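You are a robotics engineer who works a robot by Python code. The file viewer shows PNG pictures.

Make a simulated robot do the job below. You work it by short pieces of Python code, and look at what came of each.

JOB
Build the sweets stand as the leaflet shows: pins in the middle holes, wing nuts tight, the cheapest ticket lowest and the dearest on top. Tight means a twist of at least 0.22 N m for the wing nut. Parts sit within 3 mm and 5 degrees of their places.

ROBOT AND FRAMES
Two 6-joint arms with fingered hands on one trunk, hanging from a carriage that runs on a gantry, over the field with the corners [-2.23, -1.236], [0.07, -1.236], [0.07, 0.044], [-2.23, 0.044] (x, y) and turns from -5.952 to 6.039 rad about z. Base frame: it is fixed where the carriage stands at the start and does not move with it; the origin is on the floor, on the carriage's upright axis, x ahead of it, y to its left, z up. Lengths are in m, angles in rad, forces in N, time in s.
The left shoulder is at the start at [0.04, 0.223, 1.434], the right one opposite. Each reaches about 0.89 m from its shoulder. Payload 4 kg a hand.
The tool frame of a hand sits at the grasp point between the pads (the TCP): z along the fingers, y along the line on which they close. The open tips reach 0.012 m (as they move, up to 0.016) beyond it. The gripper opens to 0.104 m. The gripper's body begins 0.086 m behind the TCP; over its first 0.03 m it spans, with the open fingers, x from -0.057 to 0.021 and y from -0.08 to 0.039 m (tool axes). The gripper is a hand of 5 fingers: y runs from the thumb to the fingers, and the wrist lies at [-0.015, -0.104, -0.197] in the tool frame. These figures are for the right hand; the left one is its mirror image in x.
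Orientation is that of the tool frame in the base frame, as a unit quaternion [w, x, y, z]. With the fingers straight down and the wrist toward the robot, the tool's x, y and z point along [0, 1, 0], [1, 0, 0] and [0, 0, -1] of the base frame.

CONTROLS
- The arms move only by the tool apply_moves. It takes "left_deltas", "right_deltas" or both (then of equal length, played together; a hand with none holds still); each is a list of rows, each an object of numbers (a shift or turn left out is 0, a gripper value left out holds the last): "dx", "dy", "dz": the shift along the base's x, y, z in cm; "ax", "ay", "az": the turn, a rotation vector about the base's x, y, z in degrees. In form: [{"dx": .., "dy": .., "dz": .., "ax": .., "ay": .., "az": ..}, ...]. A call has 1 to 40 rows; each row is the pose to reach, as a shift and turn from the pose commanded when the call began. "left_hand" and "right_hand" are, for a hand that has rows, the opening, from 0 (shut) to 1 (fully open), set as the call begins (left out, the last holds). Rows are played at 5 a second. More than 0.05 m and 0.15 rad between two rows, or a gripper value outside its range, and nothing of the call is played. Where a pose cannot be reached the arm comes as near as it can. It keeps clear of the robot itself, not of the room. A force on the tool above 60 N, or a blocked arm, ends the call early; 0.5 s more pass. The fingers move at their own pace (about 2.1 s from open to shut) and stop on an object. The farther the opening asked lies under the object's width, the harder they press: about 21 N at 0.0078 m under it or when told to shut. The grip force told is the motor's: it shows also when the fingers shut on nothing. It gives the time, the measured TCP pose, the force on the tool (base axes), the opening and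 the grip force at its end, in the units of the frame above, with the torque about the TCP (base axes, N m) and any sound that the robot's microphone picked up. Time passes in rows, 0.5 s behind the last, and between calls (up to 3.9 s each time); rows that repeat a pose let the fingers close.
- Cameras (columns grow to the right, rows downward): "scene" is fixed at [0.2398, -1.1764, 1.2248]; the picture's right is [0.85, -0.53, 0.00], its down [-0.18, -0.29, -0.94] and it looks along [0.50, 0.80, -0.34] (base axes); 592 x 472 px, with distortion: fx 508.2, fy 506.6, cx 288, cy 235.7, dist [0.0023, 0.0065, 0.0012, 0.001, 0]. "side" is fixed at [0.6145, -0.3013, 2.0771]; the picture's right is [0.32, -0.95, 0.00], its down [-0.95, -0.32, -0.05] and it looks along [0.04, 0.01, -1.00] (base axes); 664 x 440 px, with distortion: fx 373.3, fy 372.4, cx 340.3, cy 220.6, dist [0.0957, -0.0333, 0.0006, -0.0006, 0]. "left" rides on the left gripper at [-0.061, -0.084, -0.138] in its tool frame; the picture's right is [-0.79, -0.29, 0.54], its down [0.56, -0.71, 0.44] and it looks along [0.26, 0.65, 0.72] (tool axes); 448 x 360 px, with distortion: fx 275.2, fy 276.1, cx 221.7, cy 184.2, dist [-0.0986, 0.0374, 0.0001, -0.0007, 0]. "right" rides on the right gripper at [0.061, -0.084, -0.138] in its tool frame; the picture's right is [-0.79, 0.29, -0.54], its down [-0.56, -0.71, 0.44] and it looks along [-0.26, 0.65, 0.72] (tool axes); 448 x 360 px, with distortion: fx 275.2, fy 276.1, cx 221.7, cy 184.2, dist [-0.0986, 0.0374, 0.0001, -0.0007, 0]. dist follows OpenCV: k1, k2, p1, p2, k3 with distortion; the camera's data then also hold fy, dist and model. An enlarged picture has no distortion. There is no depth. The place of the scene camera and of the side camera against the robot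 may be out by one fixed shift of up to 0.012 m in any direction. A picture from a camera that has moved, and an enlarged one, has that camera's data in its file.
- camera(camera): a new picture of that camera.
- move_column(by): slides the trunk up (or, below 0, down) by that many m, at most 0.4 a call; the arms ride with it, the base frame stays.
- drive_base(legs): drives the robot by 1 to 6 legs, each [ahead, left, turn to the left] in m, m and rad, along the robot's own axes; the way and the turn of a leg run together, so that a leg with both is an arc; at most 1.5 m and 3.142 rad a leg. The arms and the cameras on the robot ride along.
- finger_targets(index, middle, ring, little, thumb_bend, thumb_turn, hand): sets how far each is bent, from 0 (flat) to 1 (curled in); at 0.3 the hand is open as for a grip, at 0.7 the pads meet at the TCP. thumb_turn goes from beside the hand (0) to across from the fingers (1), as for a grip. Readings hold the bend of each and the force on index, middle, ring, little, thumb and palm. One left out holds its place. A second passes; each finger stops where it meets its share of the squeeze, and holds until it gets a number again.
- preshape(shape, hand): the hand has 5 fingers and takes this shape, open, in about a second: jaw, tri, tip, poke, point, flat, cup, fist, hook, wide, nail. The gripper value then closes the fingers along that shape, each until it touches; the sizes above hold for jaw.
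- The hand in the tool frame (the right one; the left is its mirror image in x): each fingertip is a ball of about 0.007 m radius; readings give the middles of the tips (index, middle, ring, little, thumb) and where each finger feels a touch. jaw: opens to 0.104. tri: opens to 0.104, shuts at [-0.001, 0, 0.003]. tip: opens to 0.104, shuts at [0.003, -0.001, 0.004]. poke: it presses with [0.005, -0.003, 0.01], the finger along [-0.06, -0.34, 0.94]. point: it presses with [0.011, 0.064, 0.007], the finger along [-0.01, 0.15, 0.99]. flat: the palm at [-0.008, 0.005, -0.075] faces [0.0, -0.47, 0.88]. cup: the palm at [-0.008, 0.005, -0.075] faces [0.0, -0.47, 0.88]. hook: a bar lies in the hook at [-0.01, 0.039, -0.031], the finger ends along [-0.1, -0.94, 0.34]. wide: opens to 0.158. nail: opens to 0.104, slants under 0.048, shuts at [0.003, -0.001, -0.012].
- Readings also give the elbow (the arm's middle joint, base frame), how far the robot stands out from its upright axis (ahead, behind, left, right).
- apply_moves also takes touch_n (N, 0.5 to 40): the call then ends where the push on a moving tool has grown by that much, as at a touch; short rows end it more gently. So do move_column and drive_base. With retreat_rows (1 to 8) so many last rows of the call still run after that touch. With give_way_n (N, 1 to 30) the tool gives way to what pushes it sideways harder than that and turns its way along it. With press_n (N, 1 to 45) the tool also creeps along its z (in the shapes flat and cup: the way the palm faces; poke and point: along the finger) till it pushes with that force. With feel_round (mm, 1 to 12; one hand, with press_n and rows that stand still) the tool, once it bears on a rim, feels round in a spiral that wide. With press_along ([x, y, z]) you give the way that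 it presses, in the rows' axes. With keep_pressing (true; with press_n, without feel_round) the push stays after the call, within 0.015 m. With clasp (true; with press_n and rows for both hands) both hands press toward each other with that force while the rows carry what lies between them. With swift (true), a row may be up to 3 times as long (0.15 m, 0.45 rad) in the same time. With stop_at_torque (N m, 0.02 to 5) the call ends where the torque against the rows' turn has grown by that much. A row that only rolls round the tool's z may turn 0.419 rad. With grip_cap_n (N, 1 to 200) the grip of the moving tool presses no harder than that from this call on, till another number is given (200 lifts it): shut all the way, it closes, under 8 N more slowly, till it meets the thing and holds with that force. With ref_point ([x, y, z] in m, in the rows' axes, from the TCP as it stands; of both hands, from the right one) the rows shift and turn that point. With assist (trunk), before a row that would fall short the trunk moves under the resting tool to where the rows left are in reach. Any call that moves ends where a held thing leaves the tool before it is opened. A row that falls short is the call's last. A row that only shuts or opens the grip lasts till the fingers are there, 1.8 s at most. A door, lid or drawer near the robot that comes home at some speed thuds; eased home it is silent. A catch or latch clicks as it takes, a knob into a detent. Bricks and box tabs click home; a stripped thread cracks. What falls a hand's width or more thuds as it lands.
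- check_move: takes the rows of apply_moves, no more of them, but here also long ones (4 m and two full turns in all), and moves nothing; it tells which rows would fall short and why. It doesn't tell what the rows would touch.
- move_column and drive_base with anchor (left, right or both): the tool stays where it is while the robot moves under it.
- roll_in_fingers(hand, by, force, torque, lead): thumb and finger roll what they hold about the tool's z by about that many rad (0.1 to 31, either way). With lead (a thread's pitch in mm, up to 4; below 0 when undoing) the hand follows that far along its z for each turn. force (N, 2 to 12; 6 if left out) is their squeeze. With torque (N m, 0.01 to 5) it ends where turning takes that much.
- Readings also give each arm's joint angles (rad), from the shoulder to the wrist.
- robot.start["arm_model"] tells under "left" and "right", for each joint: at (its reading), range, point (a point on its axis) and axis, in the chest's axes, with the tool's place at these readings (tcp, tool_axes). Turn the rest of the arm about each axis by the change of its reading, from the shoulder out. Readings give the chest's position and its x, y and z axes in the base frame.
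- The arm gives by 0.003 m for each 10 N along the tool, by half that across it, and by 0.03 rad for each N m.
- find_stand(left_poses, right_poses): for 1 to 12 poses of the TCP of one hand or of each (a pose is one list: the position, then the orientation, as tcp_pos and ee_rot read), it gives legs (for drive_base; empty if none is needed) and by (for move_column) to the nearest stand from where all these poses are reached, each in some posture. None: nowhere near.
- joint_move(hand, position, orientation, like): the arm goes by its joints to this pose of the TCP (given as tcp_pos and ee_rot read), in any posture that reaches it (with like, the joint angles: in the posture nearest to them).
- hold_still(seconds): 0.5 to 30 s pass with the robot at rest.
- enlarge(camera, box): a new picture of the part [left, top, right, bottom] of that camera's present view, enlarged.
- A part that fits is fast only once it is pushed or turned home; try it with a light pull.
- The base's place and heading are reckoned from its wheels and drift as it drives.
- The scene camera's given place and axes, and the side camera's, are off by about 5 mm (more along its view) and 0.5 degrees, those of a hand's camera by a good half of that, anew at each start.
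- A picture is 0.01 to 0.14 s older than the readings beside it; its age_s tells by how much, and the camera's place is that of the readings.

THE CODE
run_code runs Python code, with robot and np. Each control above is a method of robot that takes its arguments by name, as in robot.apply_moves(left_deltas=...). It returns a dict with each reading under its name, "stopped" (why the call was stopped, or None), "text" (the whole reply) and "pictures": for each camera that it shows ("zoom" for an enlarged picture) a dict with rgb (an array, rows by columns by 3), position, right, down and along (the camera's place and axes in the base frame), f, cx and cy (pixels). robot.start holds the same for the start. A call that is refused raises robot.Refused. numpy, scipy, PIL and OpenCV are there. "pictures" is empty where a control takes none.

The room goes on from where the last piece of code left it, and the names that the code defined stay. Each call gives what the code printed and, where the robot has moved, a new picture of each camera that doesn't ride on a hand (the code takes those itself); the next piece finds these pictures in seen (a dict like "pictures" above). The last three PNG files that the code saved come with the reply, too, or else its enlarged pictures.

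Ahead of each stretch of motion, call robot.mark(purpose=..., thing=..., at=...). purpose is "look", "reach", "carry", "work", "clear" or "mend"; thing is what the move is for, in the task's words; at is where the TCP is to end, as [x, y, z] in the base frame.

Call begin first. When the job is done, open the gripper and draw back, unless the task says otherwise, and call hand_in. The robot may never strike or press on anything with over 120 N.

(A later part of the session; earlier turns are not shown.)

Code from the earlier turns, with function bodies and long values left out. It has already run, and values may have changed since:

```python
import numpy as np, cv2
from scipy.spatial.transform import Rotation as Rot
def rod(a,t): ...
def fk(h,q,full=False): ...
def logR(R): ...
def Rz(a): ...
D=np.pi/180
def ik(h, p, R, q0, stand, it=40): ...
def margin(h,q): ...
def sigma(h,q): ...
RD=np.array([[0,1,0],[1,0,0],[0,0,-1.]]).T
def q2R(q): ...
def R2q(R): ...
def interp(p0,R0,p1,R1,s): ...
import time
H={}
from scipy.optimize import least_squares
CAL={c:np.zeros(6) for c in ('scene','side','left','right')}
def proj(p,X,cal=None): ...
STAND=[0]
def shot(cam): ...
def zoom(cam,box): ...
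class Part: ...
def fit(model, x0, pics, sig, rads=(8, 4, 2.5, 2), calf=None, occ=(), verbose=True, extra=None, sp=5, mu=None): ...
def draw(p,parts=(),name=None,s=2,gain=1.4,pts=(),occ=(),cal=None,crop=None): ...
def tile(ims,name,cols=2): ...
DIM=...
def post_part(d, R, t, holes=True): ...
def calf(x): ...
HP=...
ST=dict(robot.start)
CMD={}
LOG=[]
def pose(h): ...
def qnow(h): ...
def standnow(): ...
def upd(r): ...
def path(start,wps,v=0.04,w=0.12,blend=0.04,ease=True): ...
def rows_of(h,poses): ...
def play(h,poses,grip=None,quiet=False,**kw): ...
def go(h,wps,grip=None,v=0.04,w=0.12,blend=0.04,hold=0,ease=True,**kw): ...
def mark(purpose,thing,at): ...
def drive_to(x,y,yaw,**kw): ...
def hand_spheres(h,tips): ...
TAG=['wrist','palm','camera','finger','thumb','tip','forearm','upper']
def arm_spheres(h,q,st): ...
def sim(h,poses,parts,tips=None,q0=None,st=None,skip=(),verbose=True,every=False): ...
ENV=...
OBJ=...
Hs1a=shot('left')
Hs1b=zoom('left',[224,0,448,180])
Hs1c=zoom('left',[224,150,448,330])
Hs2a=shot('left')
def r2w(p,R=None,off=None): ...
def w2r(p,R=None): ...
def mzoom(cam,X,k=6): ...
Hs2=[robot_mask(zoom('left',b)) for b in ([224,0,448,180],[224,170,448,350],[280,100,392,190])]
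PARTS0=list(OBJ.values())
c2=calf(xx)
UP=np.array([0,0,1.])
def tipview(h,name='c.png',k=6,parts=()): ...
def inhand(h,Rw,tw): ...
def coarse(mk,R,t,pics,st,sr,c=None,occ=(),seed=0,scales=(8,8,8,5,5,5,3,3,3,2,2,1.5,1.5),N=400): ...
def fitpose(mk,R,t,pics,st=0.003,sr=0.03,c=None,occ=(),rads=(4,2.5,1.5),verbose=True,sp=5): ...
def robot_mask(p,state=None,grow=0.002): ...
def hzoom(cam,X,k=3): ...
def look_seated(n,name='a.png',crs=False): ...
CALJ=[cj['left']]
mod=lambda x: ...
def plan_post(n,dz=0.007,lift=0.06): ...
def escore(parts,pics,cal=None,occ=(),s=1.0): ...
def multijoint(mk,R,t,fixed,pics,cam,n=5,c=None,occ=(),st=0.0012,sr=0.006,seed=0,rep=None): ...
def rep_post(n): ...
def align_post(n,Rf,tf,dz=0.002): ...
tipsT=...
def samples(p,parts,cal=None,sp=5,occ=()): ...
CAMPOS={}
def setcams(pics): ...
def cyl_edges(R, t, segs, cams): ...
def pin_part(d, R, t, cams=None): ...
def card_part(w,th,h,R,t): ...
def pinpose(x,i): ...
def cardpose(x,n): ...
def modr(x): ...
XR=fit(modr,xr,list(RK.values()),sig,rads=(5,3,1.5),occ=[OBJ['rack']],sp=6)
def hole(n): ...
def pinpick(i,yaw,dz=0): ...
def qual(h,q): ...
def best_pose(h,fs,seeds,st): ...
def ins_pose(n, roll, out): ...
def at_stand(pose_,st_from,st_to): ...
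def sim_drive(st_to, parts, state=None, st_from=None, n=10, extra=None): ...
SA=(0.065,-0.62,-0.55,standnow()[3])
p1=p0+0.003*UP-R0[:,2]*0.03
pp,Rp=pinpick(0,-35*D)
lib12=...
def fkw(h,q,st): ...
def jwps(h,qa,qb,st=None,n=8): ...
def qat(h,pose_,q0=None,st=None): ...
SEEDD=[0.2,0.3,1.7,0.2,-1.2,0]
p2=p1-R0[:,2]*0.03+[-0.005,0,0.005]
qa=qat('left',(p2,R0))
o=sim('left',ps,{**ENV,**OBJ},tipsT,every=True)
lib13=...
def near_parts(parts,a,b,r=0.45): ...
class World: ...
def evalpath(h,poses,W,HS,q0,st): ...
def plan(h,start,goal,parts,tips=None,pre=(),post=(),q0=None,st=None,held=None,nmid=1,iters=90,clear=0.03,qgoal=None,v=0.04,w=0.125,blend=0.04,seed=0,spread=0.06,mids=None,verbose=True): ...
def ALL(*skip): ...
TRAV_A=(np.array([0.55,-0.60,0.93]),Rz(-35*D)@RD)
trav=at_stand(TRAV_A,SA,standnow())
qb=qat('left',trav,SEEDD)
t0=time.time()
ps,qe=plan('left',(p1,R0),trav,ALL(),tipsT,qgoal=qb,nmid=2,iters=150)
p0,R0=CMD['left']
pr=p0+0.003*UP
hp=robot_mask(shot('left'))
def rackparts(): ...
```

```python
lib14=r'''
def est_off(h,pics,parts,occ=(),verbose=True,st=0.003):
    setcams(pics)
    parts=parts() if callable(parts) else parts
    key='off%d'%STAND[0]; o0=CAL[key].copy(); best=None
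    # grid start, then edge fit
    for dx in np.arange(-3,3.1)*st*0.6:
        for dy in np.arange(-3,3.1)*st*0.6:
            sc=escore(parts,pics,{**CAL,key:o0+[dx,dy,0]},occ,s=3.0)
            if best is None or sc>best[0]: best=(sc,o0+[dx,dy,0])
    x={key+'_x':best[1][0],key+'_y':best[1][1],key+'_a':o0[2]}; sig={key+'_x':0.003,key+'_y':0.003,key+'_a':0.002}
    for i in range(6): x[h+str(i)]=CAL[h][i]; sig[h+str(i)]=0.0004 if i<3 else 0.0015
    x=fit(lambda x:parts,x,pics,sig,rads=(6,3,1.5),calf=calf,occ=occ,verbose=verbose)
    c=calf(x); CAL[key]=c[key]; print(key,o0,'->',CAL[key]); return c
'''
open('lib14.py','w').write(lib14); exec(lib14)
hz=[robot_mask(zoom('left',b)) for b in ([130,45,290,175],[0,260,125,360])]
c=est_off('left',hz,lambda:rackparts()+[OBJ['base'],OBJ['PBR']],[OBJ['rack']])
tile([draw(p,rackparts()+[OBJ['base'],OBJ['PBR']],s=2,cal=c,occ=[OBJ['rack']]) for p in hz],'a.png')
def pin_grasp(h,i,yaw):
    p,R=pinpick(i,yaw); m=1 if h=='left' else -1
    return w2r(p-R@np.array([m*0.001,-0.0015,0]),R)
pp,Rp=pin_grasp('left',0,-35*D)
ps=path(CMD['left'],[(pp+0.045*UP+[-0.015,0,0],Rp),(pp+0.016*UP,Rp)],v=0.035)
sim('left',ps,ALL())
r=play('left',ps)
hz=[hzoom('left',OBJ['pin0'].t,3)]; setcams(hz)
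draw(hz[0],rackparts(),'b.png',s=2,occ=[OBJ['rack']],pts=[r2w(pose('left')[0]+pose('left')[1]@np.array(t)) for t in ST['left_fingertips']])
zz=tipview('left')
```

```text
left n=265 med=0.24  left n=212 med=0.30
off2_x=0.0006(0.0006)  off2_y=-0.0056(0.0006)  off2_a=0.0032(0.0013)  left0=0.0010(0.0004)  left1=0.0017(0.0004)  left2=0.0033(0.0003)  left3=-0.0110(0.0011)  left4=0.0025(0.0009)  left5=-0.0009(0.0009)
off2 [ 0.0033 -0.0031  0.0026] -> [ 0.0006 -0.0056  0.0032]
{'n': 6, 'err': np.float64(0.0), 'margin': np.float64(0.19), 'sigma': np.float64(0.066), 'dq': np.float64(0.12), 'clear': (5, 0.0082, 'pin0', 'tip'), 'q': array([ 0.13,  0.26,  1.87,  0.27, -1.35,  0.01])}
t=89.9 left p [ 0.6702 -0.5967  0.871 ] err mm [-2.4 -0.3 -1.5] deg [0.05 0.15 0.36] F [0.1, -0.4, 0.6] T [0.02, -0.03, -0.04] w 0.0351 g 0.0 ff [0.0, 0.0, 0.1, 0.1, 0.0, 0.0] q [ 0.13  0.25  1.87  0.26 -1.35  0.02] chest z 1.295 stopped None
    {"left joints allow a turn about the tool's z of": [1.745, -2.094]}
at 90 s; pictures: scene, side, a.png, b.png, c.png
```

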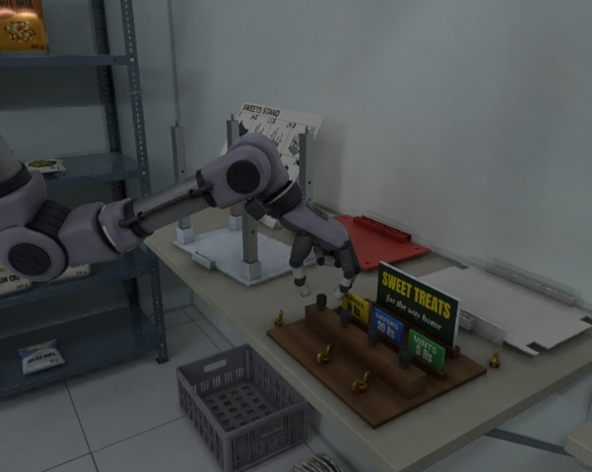

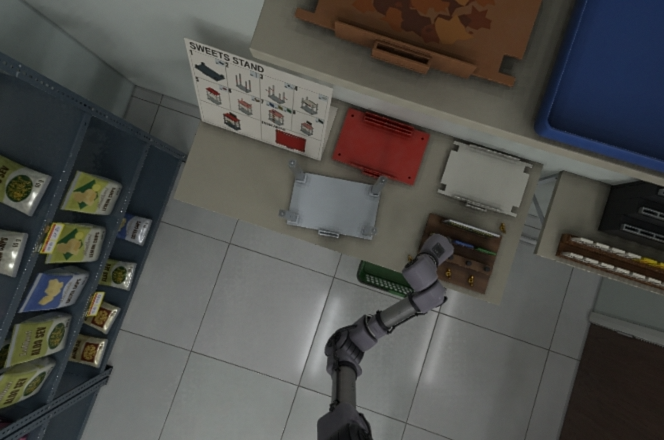

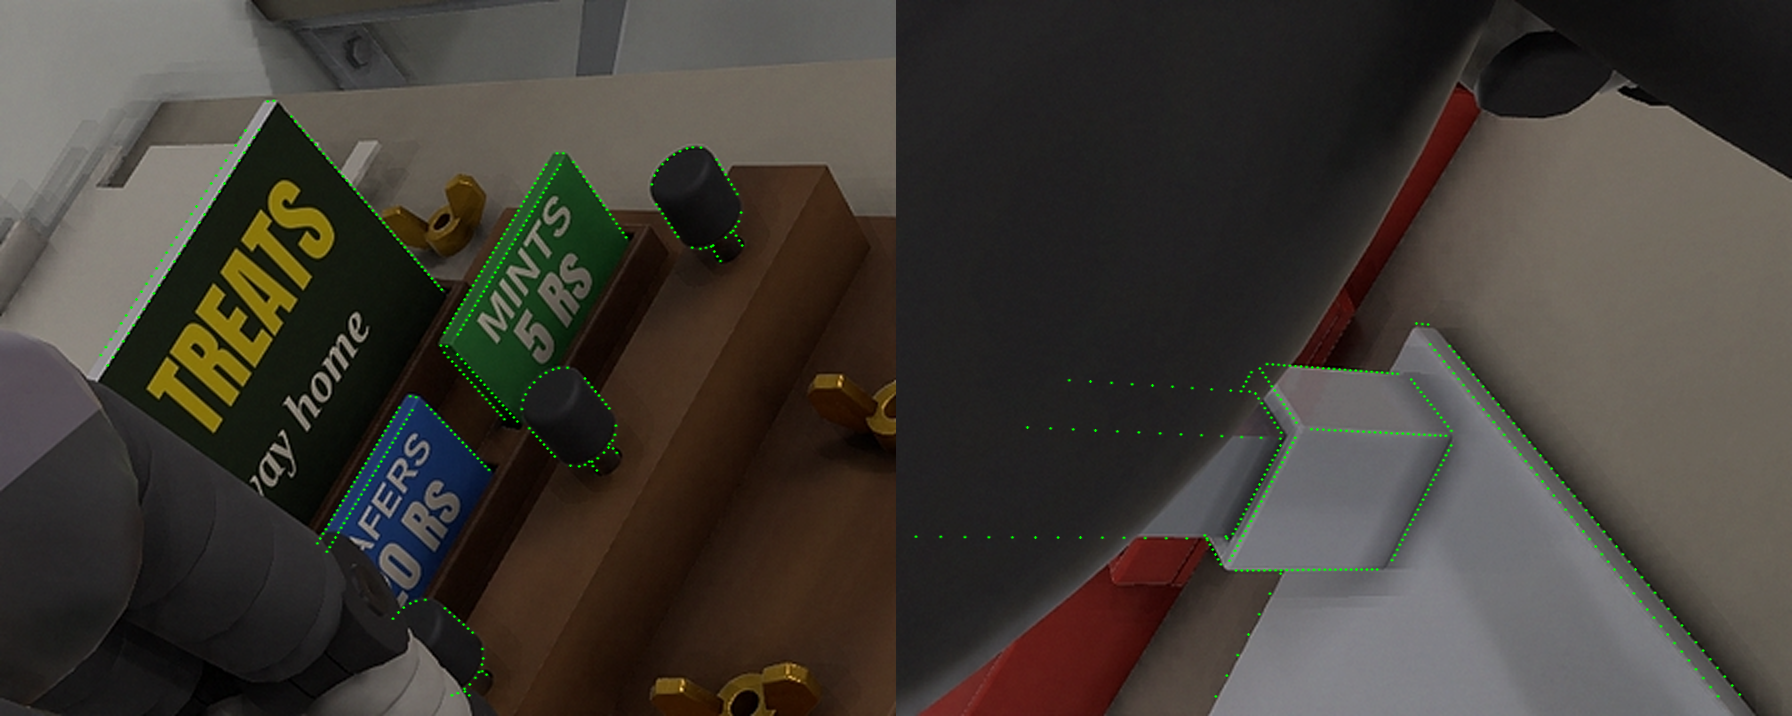

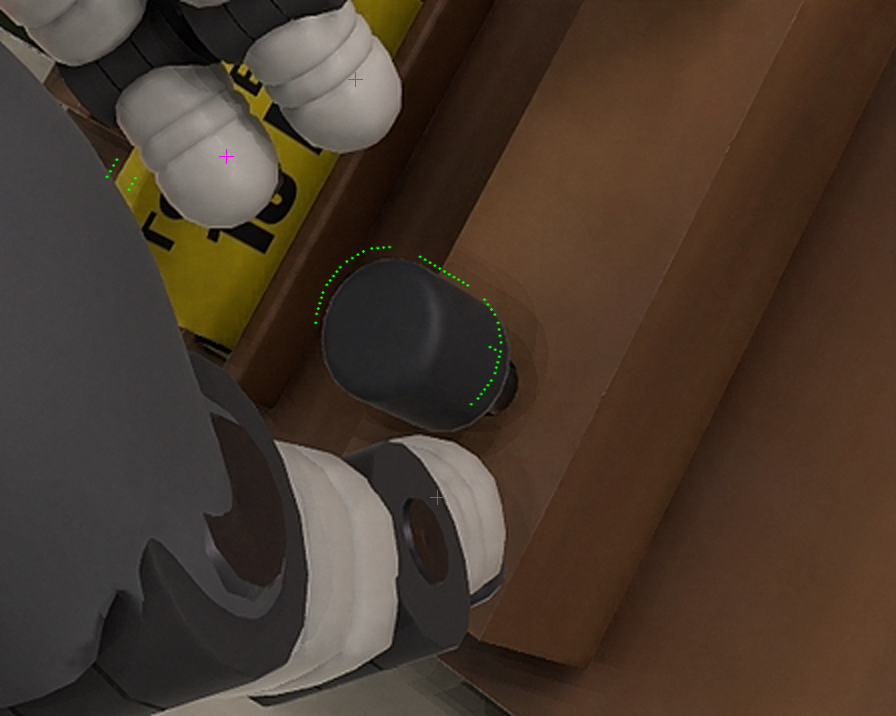

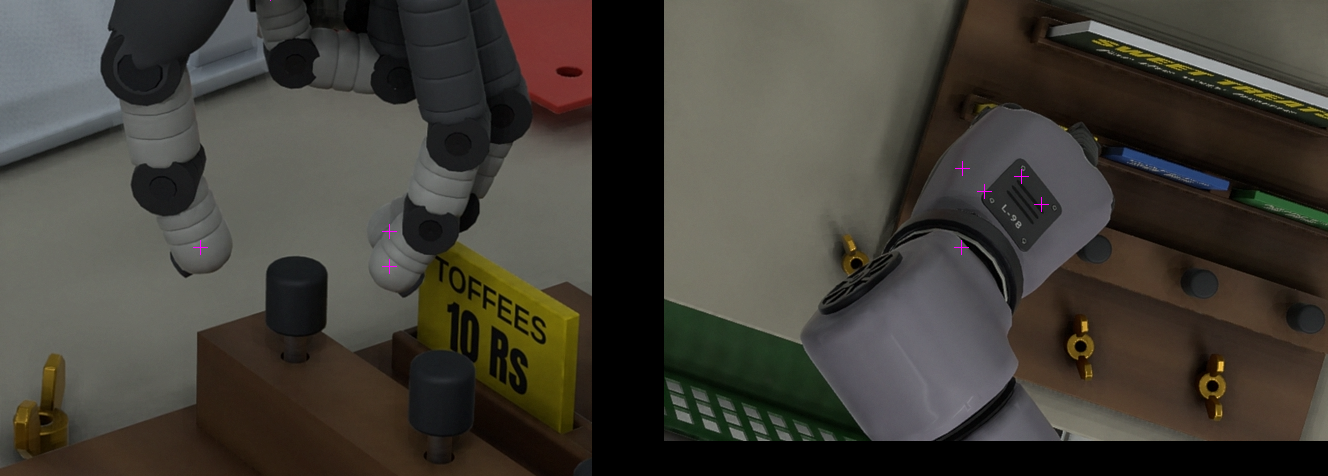

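```python
e=pose('left')[0]-CMD['left'][0]; pg=pp-0.7*e
go('left',[(pg,Rp)],v=0.01)
r=play('left',[(pg,Rp)]*5,grip=0.0,grip_cap_n=14); print(r['left_fingertips'])
hz=[hzoom('left',OBJ['pin0'].t,3),mzoom('scene',OBJ['pin0'].t,6)]; setcams(hz)
tile([draw(p,rackparts(),s=2,occ=[OBJ['rack']],gain=2) for p in hz],'a.png')
```

```text
t=91.3 left p [ 0.6717 -0.5959  0.8578] err mm [-2.5  0.2  0.2] deg [0.   0.   0.36] F [-0.3, 0.2, -0.5] T [0.02, 0.01, -0.01] w 0.0351 g 0.0 ff [0.0, 0.0, 0.0, 0.0, 0.0, 0.0] q [ 0.12  0.24  1.84  0.26 -1.31  0.  ] chest z 1.2949 stopped None
    {"left joints allow a turn about the tool's z of": [1.745, -2.094]}
t=93.6 left p [ 0.6716 -0.5958  0.8576] err mm [-2.6  0.3  0. ] deg [0.   0.   0.36] F [-0.5, -0.7, -0.6] T [0.0, -0.02, -0.02] w 0.0094 g 9.8 ff [6.1, 3.0, 0.1, 0.0, 7.8, 0.1] q [ 0.12  0.24  1.84  0.26 -1.3   0.  ] chest z 1.2949 stopped None
    {'left_mean force': [-0.01, -0.13, 0.05], 'left_touch': [[-0.0036, 0.0067, 0.0028], [0.0053, 0.0025, 0.0036], None, None, [0.0001, -0.0079, 0.0029]], 'right_mean force': [-0.05, 0.04, 0.07], "left joints allow a turn about the tool's z of": [1.745, -2.094]}
[[-0.0052, 0.0109, 0.0047], [0.0097, 0.0047, 0.0033], [0.0255, -0.007, -0.0614], [0.0416, -0.0087, -0.0666], [0.0002, -0.0134, 0.0018]]
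at 94 s; pictures: scene, side
```

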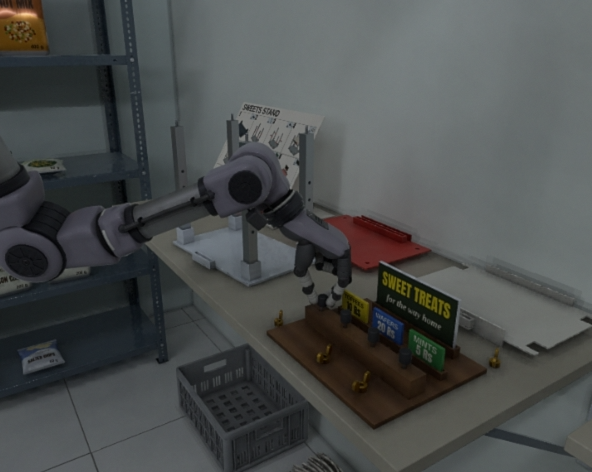

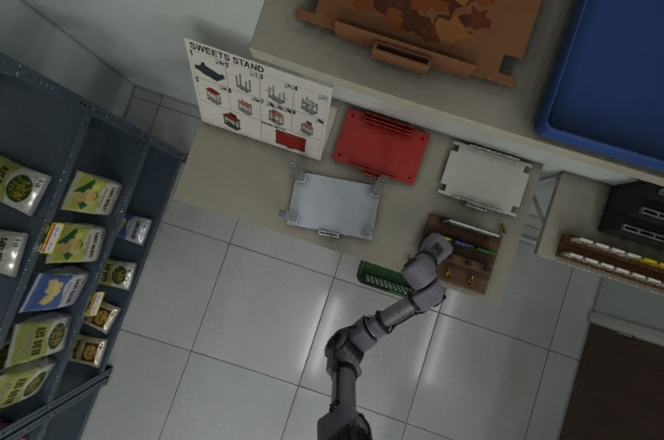

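```python
mark('carry','pin',hole('BL')[0])
REL=inhand('left',*pinpose(XR,0)); del OBJ['pin0']
r=go('left',[(pg+0.042*UP,Rp)],v=0.012); print(r['left_fingertips'])
mkpin=lambda R,t:pin_part(DIM,R,t)
def look_pin(h,rel,name='a.png',extra=(),crs=True,cams=('scene','side')):
    p,R=r2w(*CMD[h]); Rw,tw=R@rel[0],p+R@rel[1]
    CAMPOS.clear()
    pics=[mzoom(c,tw-0.015*Rw[:,2],6) for c in cams]+[hzoom(h,tw-0.015*Rw[:,2],3)]; setcams(pics)
    occ=list(OBJ.values())
    if crs: Rw,tw=coarse(mkpin,Rw,tw,pics,0.0012,0.03,c=tw+0.008*Rw[:,2],occ=occ)
    Rf,tf=fitpose(mkpin,Rw,tw,pics,occ=occ,rads=(4,2.5,1.5),sp=3)
    tile([draw(p,[mkpin(Rf,tf)]+list(extra),s=1,gain=2,occ=occ) for p in pics],name,3)
    return Rf,tf,pics
Rf,tf,pics=look_pin('left',REL)
rel=inhand('left',Rf,tf); print(REL[1],rel[1],rel[0][:,2])
draw(pics[0],name='b.png',s=2,gain=2);
```

```text
t=95.3 left p [ 0.6744 -0.5952  0.8998] err mm [0.2 0.9 0.2] deg [0.   0.   0.36] F [-0.9, 0.0, 0.5] T [-0.01, 0.01, -0.01] w 0.0088 g 9.6 ff [6.3, 2.0, 0.0, 0.0, 7.0, 0.1] q [ 0.16  0.28  1.92  0.29 -1.42  0.04] chest z 1.2949 stopped None
    {'left_touch': [[-0.0041, 0.0065, 0.0042], [0.0047, 0.0024, 0.0031], None, None, [0.0, -0.0068, 0.0034]], "left joints allow a turn about the tool's z of": [1.571, -1.92]}
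[[-0.0064, 0.012, 0.0042], [0.0103, 0.0058, 0.0026], [0.0267, -0.004, -0.0648], [0.0424, -0.0071, -0.07], [0.0002, -0.0134, 0.0018]]
scene n=104 med=0.20  left n=38 med=0.16
tx=0.0011(0.0001)  ty=-0.0000(0.0001)  tz=-0.0005(0.0002)  rx=0.0097(0.0057)  ry=0.0402(0.0067)  rz=0.0023(0.0299)
[-0.0001 -0.0027  0.0131] [0.0036 0.0006 0.0137] [-0.0384  0.0571 -0.9976]
at 95 s; pictures: scene, side, a.png, b.png
```

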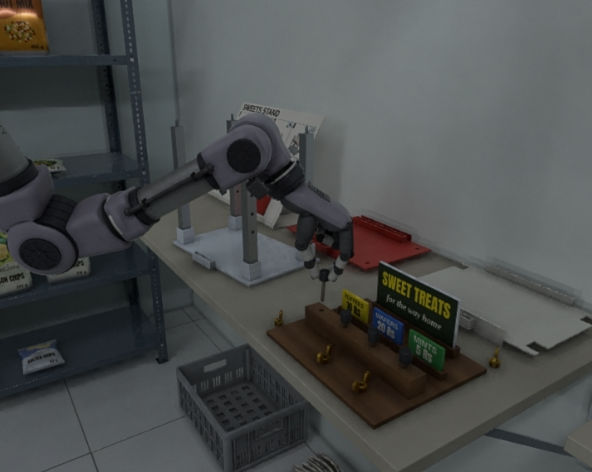

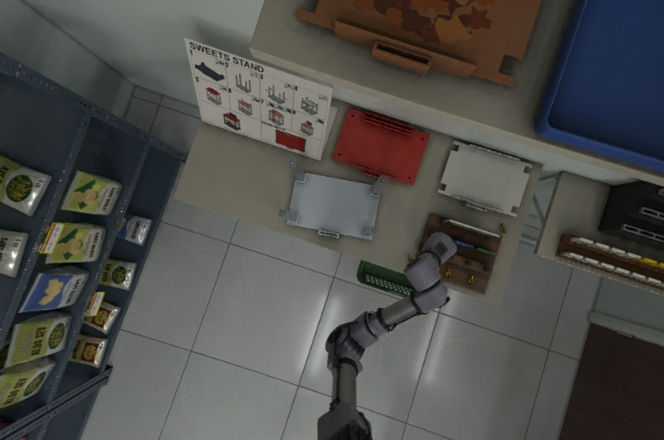

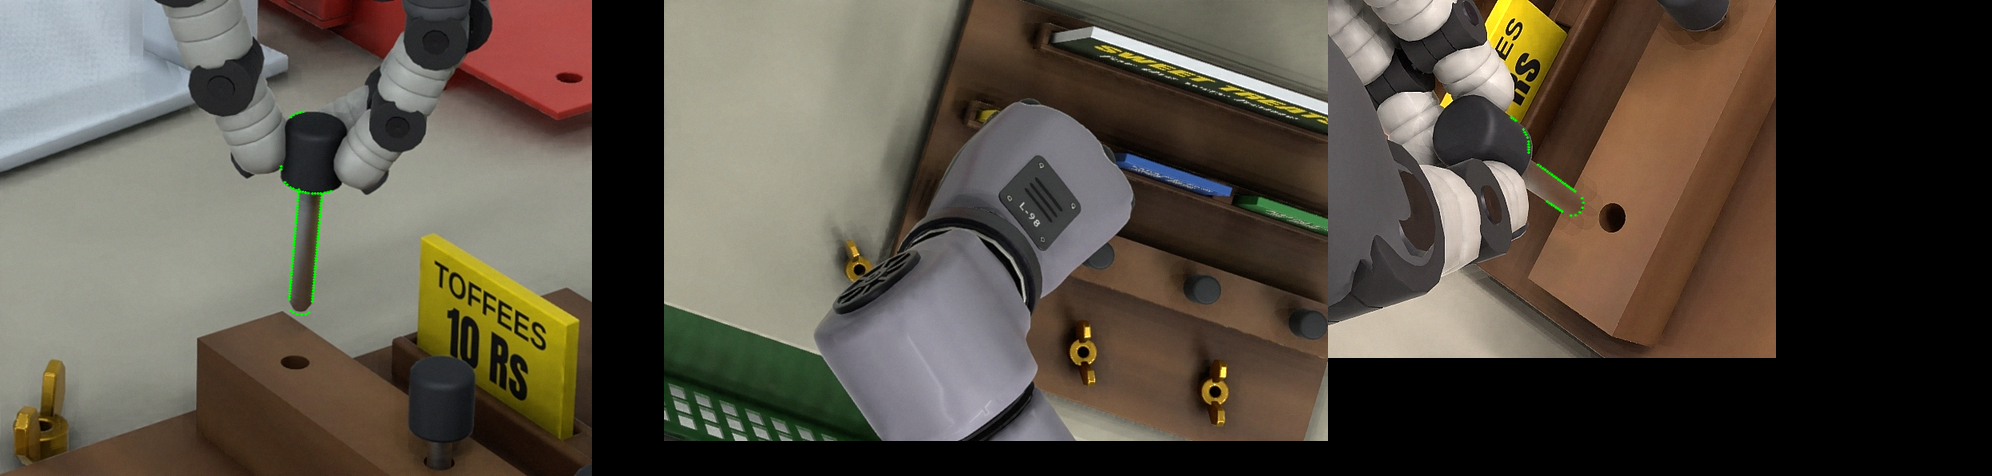

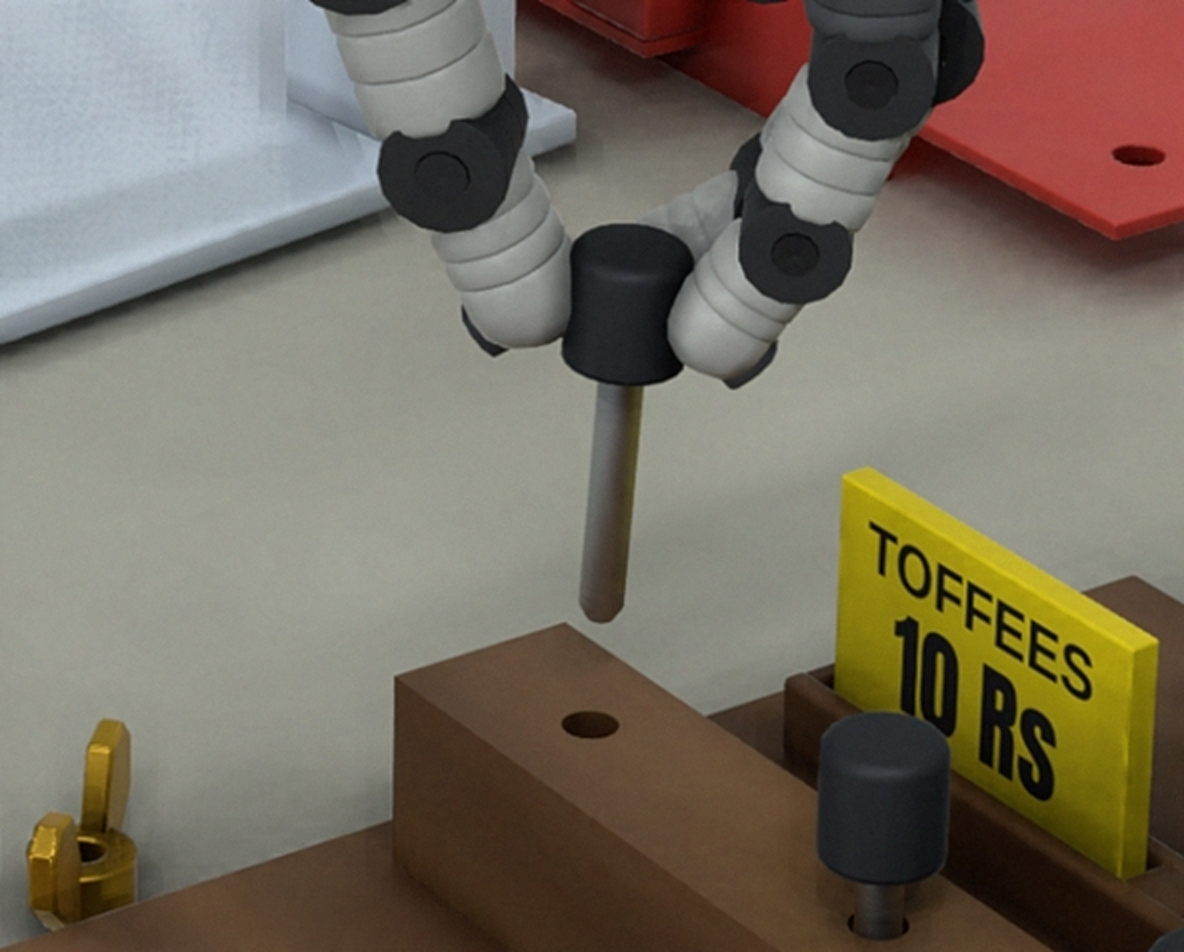

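```python
def tip_extra(h,cases):
    # cases: (picture, state, finger index, u, v) ball centres seen by the hand camera
    def f(x):
        cal=calf(x); out=[]
        for p,s,i,u,v in cases:
            off=cal['off%d'%p['stand']] if 'off%d'%p['stand'] in cal else np.zeros(3)
            X=r2w(np.array(s[h+'_tcp_pos'])+q2R(s[h+'_ee_rot'])@np.array(s[h+'_fingertips'][i]),off=off)
            out+=list((proj(p,X,cal)-np.array([u,v]))/p['f']/0.0012)
        return np.array(out)
    return f
stA=[s for s in LOG if abs(s['t']-88)<0.6][0]
f3=lambda u,v:((u+.5)/3-.5,(v+.5)/3-.5)
cases=[(hp,stA,0,*f3(667,610)),(hp,stA,1,*f3(602,648)),(H['left0'],robot.start,1,*f3(573,544)),(H['left0'],robot.start,0,*f3(637,497))]
H['left0']['stand']=0
for nm,cl in dict(cur=CAL['left'],c2=c2['left'],zero=np.zeros(6)).items():
    print(nm,(tip_extra('left',cases)({'left%d'%i:cl[i] for i in range(6)})*0.0012).round(4))
x={'off1_x':0.003,'off1_y':-0.003,'off1_a':0.}; sig={'off1_x':0.005,'off1_y':0.005,'off1_a':0.005}; mu=dict(x)
for i in range(6): x['left%d'%i]=c2['left'][i]; sig['left%d'%i]=0.0015 if i<3 else 0.003; mu['left%d'%i]=0
for p in [HP['l1'],Hs1b,Hs1c]+Hs2: p['w']=0.15
xx=fit(lambda x:PARTS0,x,[HP['l1'],Hs1b,Hs1c]+Hs2,sig,rads=(4,2),calf=calf,occ=[ENV['leaflet']],mu=mu,extra=tip_extra('left',cases))
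print((tip_extra('left',cases)(xx)*0.0012).round(4))
CAL['left']=calf(xx)['left']
Rf,tf,pics=look_pin('left',REL); rel=inhand('left',Rf,tf); print(REL[1],rel[1],rel[0][:,2])
```

```text
cur [ 0.0091  0.0031  0.0062  0.0059  0.0064 -0.0046  0.0059 -0.0032]
c2 [ 0.0035  0.0158 -0.0005  0.0188  0.0001  0.0063  0.0005  0.0075]
zero [0.0194 0.0239 0.0178 0.0256 0.0177 0.0164 0.0162 0.019 ]
left n=106 med=1.09  left n=533 med=0.39  left n=282 med=0.73  left n=259 med=0.83  left n=215 med=0.50  left n=272 med=0.49
off1_x=0.0066(0.0009)  off1_y=-0.0030(0.0005)  off1_a=0.0017(0.0031)  left0=0.0030(0.0005)  left1=0.0038(0.0005)  left2=-0.0021(0.0009)  left3=-0.0015(0.0021)  left4=0.0027(0.0023)  left5=-0.0000(0.0022)
[ 0.0001  0.0008 -0.0003  0.0025  0.0018 -0.0029 -0.001  -0.0003]
scene n=103 med=0.22  left n=33 med=0.30
tx=0.0014(0.0002)  ty=-0.0000(0.0001)  tz=-0.0008(0.0002)  rx=0.0188(0.0064)  ry=0.0461(0.0074)  rz=0.0026(0.0300)
[-0.0001 -0.0027  0.0131] [0.0031 0.0005 0.0135] [-0.0408  0.0552 -0.9976]
at 95 s; pictures: a.png
```

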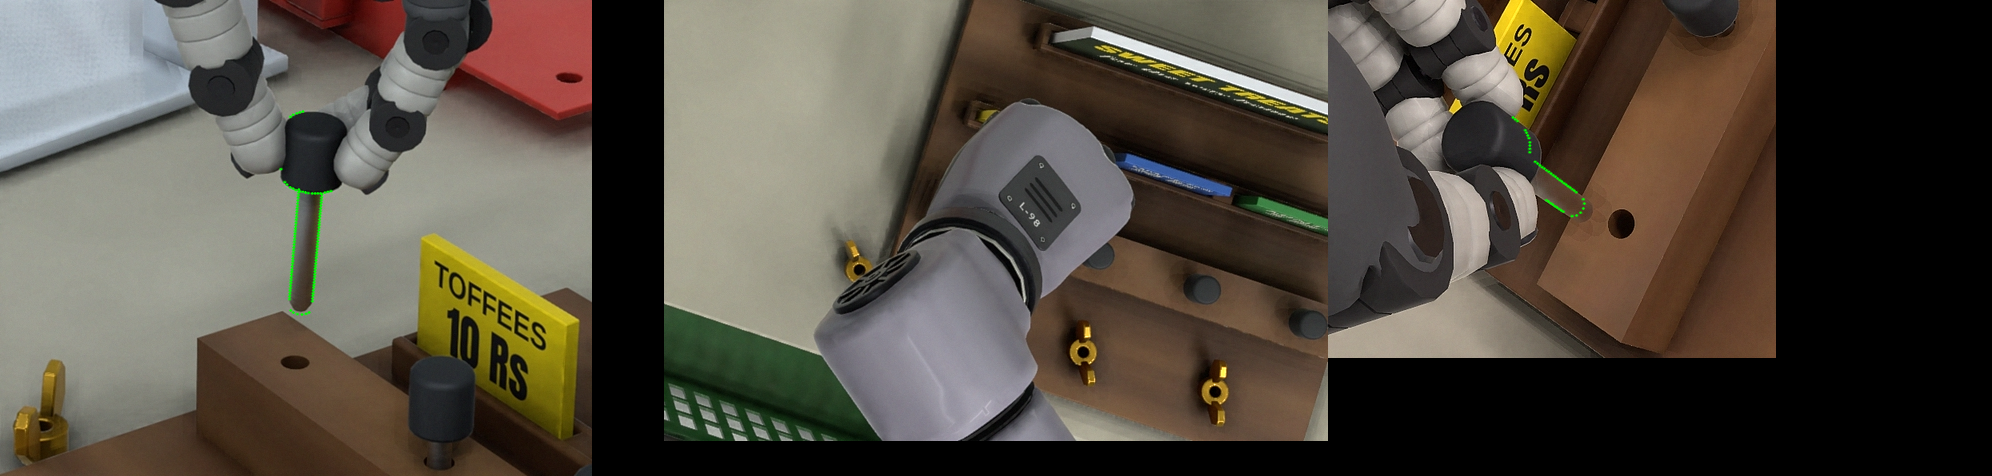

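```python
lib15=r'''
def rawcam(p):
    R=np.array([p['right'],p['down'],p['along']],float).T; U,_,Vt=np.linalg.svd(R); return np.array(p['position'],float),U@Vt
MOUNT={}
for h in ('left','right'):
    o,Rc=rawcam(H[h+'0']); R=q2R(robot.start[h+'_ee_rot']); t=np.array(robot.start[h+'_tcp_pos']); MOUNT[h]=(R.T@Rc,R.T@(o-t))
def tcp_of(p):
    o,Rc=rawcam(p); Rm,tm=MOUNT[p['cam']]; R=Rc@Rm.T; return o-R@tm,R
def refresh(h):
    p,R=tcp_of(shot(h)); ST[h+'_tcp_pos']=p.tolist(); ST[h+'_ee_rot']=R2q(R); return p,R
def tip_extra(h,cases):
    def f(x):
        cal=calf(x); out=[]
        for p,s,i,u,v in cases:
            off=cal['off%d'%p['stand']] if 'off%d'%p['stand'] in cal else np.zeros(3); t,R=tcp_of(p)
            X=r2w(t+R@np.array(s[h+'_fingertips'][i]),off=off)
            out+=list((proj(p,X,cal)-np.array([u,v]))/p['f']/0.002)
        return np.array(out)
    return f
'''
open('lib15.py','w').write(lib15); exec(lib15)
print(MOUNT)
for p,s in ((hp,stA),(Hs1a,LOG[0]),(Hs2a,LOG[1]),(pics[2],ST)):
    t,R=tcp_of(p); print((t-s['left_tcp_pos'])*1000,logR(R@q2R(s['left_ee_rot']).T))
for nm,cl in dict(new=CAL['left'],old=np.mean(CALJ,0),c2=c2['left']).items():
    print(nm,(tip_extra('left',cases)({'left%d'%i:cl[i] for i in range(6)})*0.002).round(4))
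zt=hzoom('left',tf,3); t,R=tcp_of(zt)
draw(zt,name='a.png',s=2,pts=[r2w(t+R@np.array(q)) for q in ST['left_fingertips']]+[r2w(t+R@np.array(q)) for q in ST['left_touch'] if q]);
```

```text
{'left': (array([[-0.7886,  0.5584,  0.2576],
       [-0.2889, -0.7062,  0.6464],
       [ 0.5429,  0.4353,  0.7182]]), array([-0.062 , -0.0838, -0.1387])), 'right': (array([[-0.7888, -0.5593, -0.2549],
       [ 0.2906, -0.7048,  0.6471],
       [-0.5415,  0.4364,  0.7185]]), array([ 0.06  , -0.0844, -0.1375]))}
[ 1.362  -0.8412 -1.1061] [-0.0009 -0.0024  0.0005]
[ 1.3816  2.4887 -0.4698] [ 0.001   0.0001 -0.0011]
[-0.8618  1.6546  0.5953] [-0.0025 -0.0006 -0.0016]
[ 1.293   1.9543 -0.5096] [-0.0012  0.0001 -0.0012]
new [ 0.0002 -0.0033  0.0005 -0.0018  0.0018 -0.0029 -0.001  -0.0003]
old [ 0.0092 -0.0012  0.007   0.0012  0.0064 -0.0046  0.0059 -0.0032]
c2 [0.0036 0.0114 0.0003 0.014  0.0001 0.0063 0.0005 0.0075]
at 95 s; pictures: a.png
```

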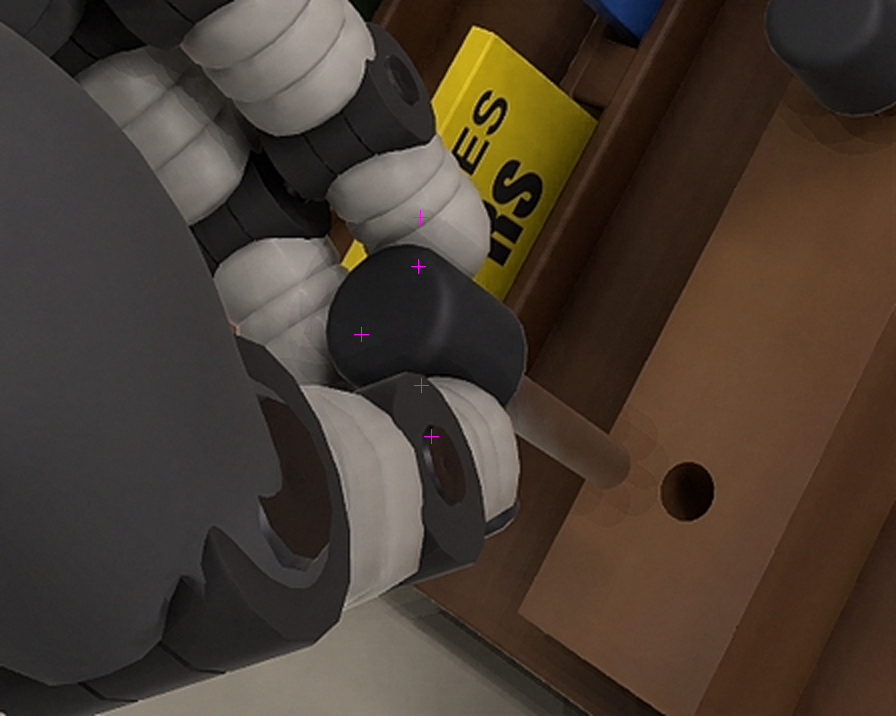

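```python
Mx=np.diag([-1,1,1.]); Rl=MOUNT['left'][0]; Rr=MOUNT['right'][0]; Ravg=(Rl+Mx@Rr@Mx)/2; U,_,Vt=np.linalg.svd(Ravg); Ravg=U@Vt
MOUNT={'left':(Ravg,np.array([-0.061,-0.084,-0.138])),'right':(Mx@Ravg@Mx,np.array([0.061,-0.084,-0.138]))}
f2=lambda u,v:((u+.5)/2-.5,(v+.5)/2-.5)
cases2=cases+[(zt,dict(ST),0,*f2(435,232))]
def caltips(h,cases,rot,z):
    def f(v): return tip_extra(h,cases)({h+str(i):c for i,c in enumerate([v[0],v[1],z,*rot])})
    s=least_squares(f,[0.,0.],x_scale=0.001); print(s.x,(s.fun*0.002).round(4)); return np.array([s.x[0],s.x[1],z,*rot])
CAL['left']=caltips('left',cases2,[-0.004,0.004,-0.001],0.001)
H['right0']['stand']=0
CAL['right']=caltips('right',[(H['right0'],robot.start,1,*f3(752,551)),(H['right0'],robot.start,0,*f3(692,507))],[-0.001,0.001,-0.003],-0.002)
def look_pin(h,rel,name='a.png',extra=(),crs=True,cams=('scene','side'),st=0.0015,sr=0.03):
    p,R=r2w(*CMD[h]); Rw,tw=R@rel[0],p+R@rel[1]
    CAMPOS.clear()
    pics=[mzoom(c,tw-0.015*Rw[:,2],6) for c in cams]+[hzoom(h,tw-0.015*Rw[:,2],3)]; setcams(pics)
    for q in pics: q['sph'][:,3]-=0.002
    occ=list(OBJ.values()); best=None
    for k in range(3):
        R1,t1=coarse(mkpin,Rw,tw,pics,st,sr,c=tw+0.008*Rw[:,2],occ=occ,seed=k,scales=(12,12,8,8,5,5,3,3,2,2,1.5))
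        R2,t2=fitpose(mkpin,R1,t1,pics,occ=occ,rads=(4,2.5,1.5),sp=3,verbose=False); sc=escore([mkpin(R2,t2)],pics,None,occ)
        if best is None or sc>best[0]: best=(sc,R2,t2)
    _,Rf,tf=best
    if name: tile([draw(p,[mkpin(Rf,tf)]+list(extra),s=1,gain=2,occ=occ) for p in pics],name,3)
    return Rf,tf,pics
Rf,tf,pics=look_pin('left',(REL[0],np.array([-0.0015,0,0.013]))); rel=inhand('left',Rf,tf); print(REL[1],rel[1],rel[0][:,2])
```

```text
[0.0025 0.002 ] [ 0.0029  0.001   0.0016  0.0032  0.0019 -0.0008  0.0006  0.0009 -0.0064 -0.004 ]
[-0.0025  0.0005] [ 0.0016 -0.0006 -0.0015  0.0005]
[-0.0001 -0.0027  0.0131] [0.0018 0.0006 0.0129] [-0.0323  0.0601 -0.9977]
at 95 s; pictures: a.png
```

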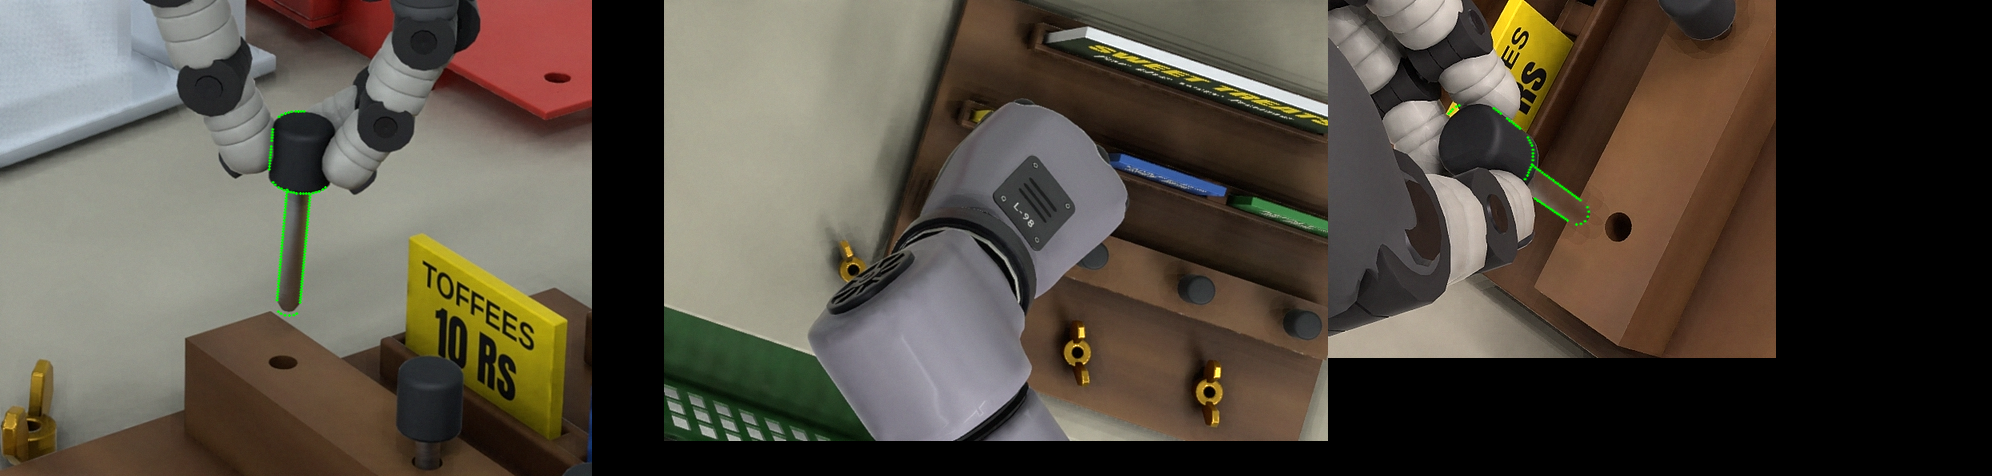

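```python
DIM['sL']=0.0372
def pin_part(d,R,t,cams=None):
    E,O=cyl_edges(R,np.array(t,float),[(d['hr'],0,d['hL'],1,1,0.0015),(d['sr'],-d['sL'],0,0,0,0.003),(0.0018,-d['sL'],-d['sL']+0.001,1,0,0.0005)],cams or list(CAMPOS))
    a=d['hr']*0.72; b=d['sr']*0.7
    P=Part(E,[([-a,-a,0],[a,a,d['hL']]),([-d['hr']*0.92,-d['hr']*0.38,0],[d['hr']*0.92,d['hr']*0.38,d['hL']]),([-d['hr']*0.38,-d['hr']*0.92,0],[d['hr']*0.38,d['hr']*0.92,d['hL']]),([-b,-b,-d['sL']+0.003],[b,b,0])],R,t); P.only=np.array(O); return P
def pin_held(rel): return np.array([(*(rel[1]+rel[0][:,2]*z),r,8) for z,r in ((0.008,0.009),(-0.008,0.003),(-0.016,0.003),(-0.025,0.003),(-0.034,0.003))])
def align_rot(a,b):
    a=a/np.linalg.norm(a); b=b/np.linalg.norm(b); v=np.cross(a,b); s=np.linalg.norm(v)
    return np.eye(3) if s<1e-9 else rod(v/s,np.arctan2(s,a@b))
def pin_goal(rel,n,gap,Rnom,hl=None):
    # hand pose (robot frame) with the pin's tip 'gap' before the face; Rnom: wanted hand orientation in the world
    c,u=hole(n) if hl is None else hl
    R=align_rot(Rnom@rel[0][:,2],u)@Rnom
    return w2r(c+u*(DIM['sL']+gap)-R@rel[1],R)
REL=rel
SB=(0.065,-0.27,-0.15,standnow()[3])
RNOM=ins_pose('BL',30*D,0)[1]
goalB=pin_goal(REL,'BL',0.012,RNOM); qg=qat('left',goalB,[0.3,0.5,1.2,1.5,-0.9,0.5],SB); print(qg)
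RpB=at_stand((pg,Rp),standnow(),SB)[1]
travB=(np.array([0.535,-0.075,0.945]),interp(pg,RpB,*goalB,0.5)[1]); travA=at_stand(travB,SB,standnow()); print(travA[0])
ps,qe=plan('left',CMD['left'],travA,ALL(),held=pin_held(REL),pre=[(CMD['left'][0]+[-0.01,0,0.02],Rp)],nmid=0)
sim_drive(SB,ALL(),{'left':(qe,ST['left_fingertips'])},extra={'left':pin_held(REL)})
ps2,qe2=plan('left',travB,goalB,ALL(),held=pin_held(REL),q0=qe,st=SB,nmid=1,post=[pin_goal(REL,'BL',0.035,RNOM)],qgoal=qg)
```

```text
[ 0.4316  0.5018  1.1873  1.5506 -0.9058  0.8083]
[ 0.5675 -0.6167  0.945 ]
plan cost 0.35 rows 10 qual 0.053 dq 0.13 tight 0 (0.026997512358525103, 'rack', 'held') min 0.0270 q [-0.23  0.69  2.25  0.86 -1.03  1.  ] mid []
drive left (0.0285, 'PFL', 'finger') ends [ 0.535 -0.075  0.945]
drive right (0.1954, 'table', 'tip') ends [ 0.3424 -0.6748  0.9072]
plan cost 0.47 rows 10 qual 0.061 dq 0.16 tight 2 (0.03031654382542247, 'PFL', 'held') min 0.0175 q [ 0.43  0.5   1.19  1.55 -0.91  0.81] mid [array([ 0.631, -0.051,  0.937])]
at 95 s; pictures: none, as the robot has not moved
```

```python
travB=(np.array([0.525,-0.075,0.945]),travB[1]); travA=at_stand(travB,SB,standnow())
ps,qe=plan('left',CMD['left'],travA,ALL(),held=pin_held(REL),pre=[(CMD['left'][0]+[-0.01,0,0.02],Rp)],nmid=0)
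r=play('left',ps)
r=drive_to(*SB[:3]); CAL['off%d'%STAND[0]]=np.array([0.002,-0.004,0.003])
POSTS=lambda:[OBJ[k] for k in ('PBL','PFL','PBR','PFR')]
for n in ('BL','FL','FR','BR'): OBJ['P'+n]=post_part(DIM,*look_seated(n,None))
hp=robot_mask(shot('left'))
c=est_off('left',[hp],POSTS()+[OBJ['base']])
draw(hp,POSTS()+[OBJ['base']],'a.png',s=3,cal=c);
```

```text
plan cost 0.36 rows 10 qual 0.048 dq 0.13 tight 0 (0.026981588185721387, 'rack', 'held') min 0.0270 q [-0.27  0.72  2.27  0.85 -1.    1.02] mid []
t=98.0 left p [ 0.5576 -0.6147  0.9457] err mm [-0.7 -1.8  0.7] deg [0.05 0.05 0.1 ] F [0.0, -1.0, 0.1] T [0.02, 0.03, -0.03] w 0.0079 g 10.1 ff [7.0, 2.0, 0.0, 0.1, 7.1, 0.1] q [-0.26  0.71  2.27  0.85 -1.02  1.02] chest z 1.2949 stopped None
    {'left_touch': [[-0.0049, 0.0071, 0.0034], [0.004, 0.0038, 0.0035], None, None, [-0.0001, -0.0083, 0.0037]], "left joints allow a turn about the tool's z of": [2.443, -0.873]}
stand [ 0.0538 -0.2695 -0.157   1.2957] [0.0556, -0.2703, -0.158] None
BL tilt [-0.06  0.05 -0.31] foot mm [0.09 0.45 0.55] top mm [0.33 0.74 0.55]
FL tilt [-0.21  0.12 -0.46] foot mm [-0.09  0.11  0.54] top mm [0.45 1.06 0.53]
FR tilt [-0.1   0.1  -0.77] foot mm [ 0.1  -0.03  0.53] top mm [0.56 0.43 0.53]
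BR tilt [-0.05  0.06  0.13] foot mm [-0.08 -0.07  0.57] top mm [0.17 0.17 0.57]
left n=648 med=0.18
off3_x=0.0037(0.0007)  off3_y=-0.0033(0.0006)  off3_a=0.0031(0.0013)  left0=0.0024(0.0004)  left1=0.0023(0.0004)  left2=0.0015(0.0004)  left3=-0.0065(0.0012)  left4=0.0024(0.0011)  left5=-0.0006(0.0012)
off3 [ 0.002 -0.004  0.003] -> [ 0.0037 -0.0033  0.0031]
at 101 s; pictures: scene, side, a.png
```

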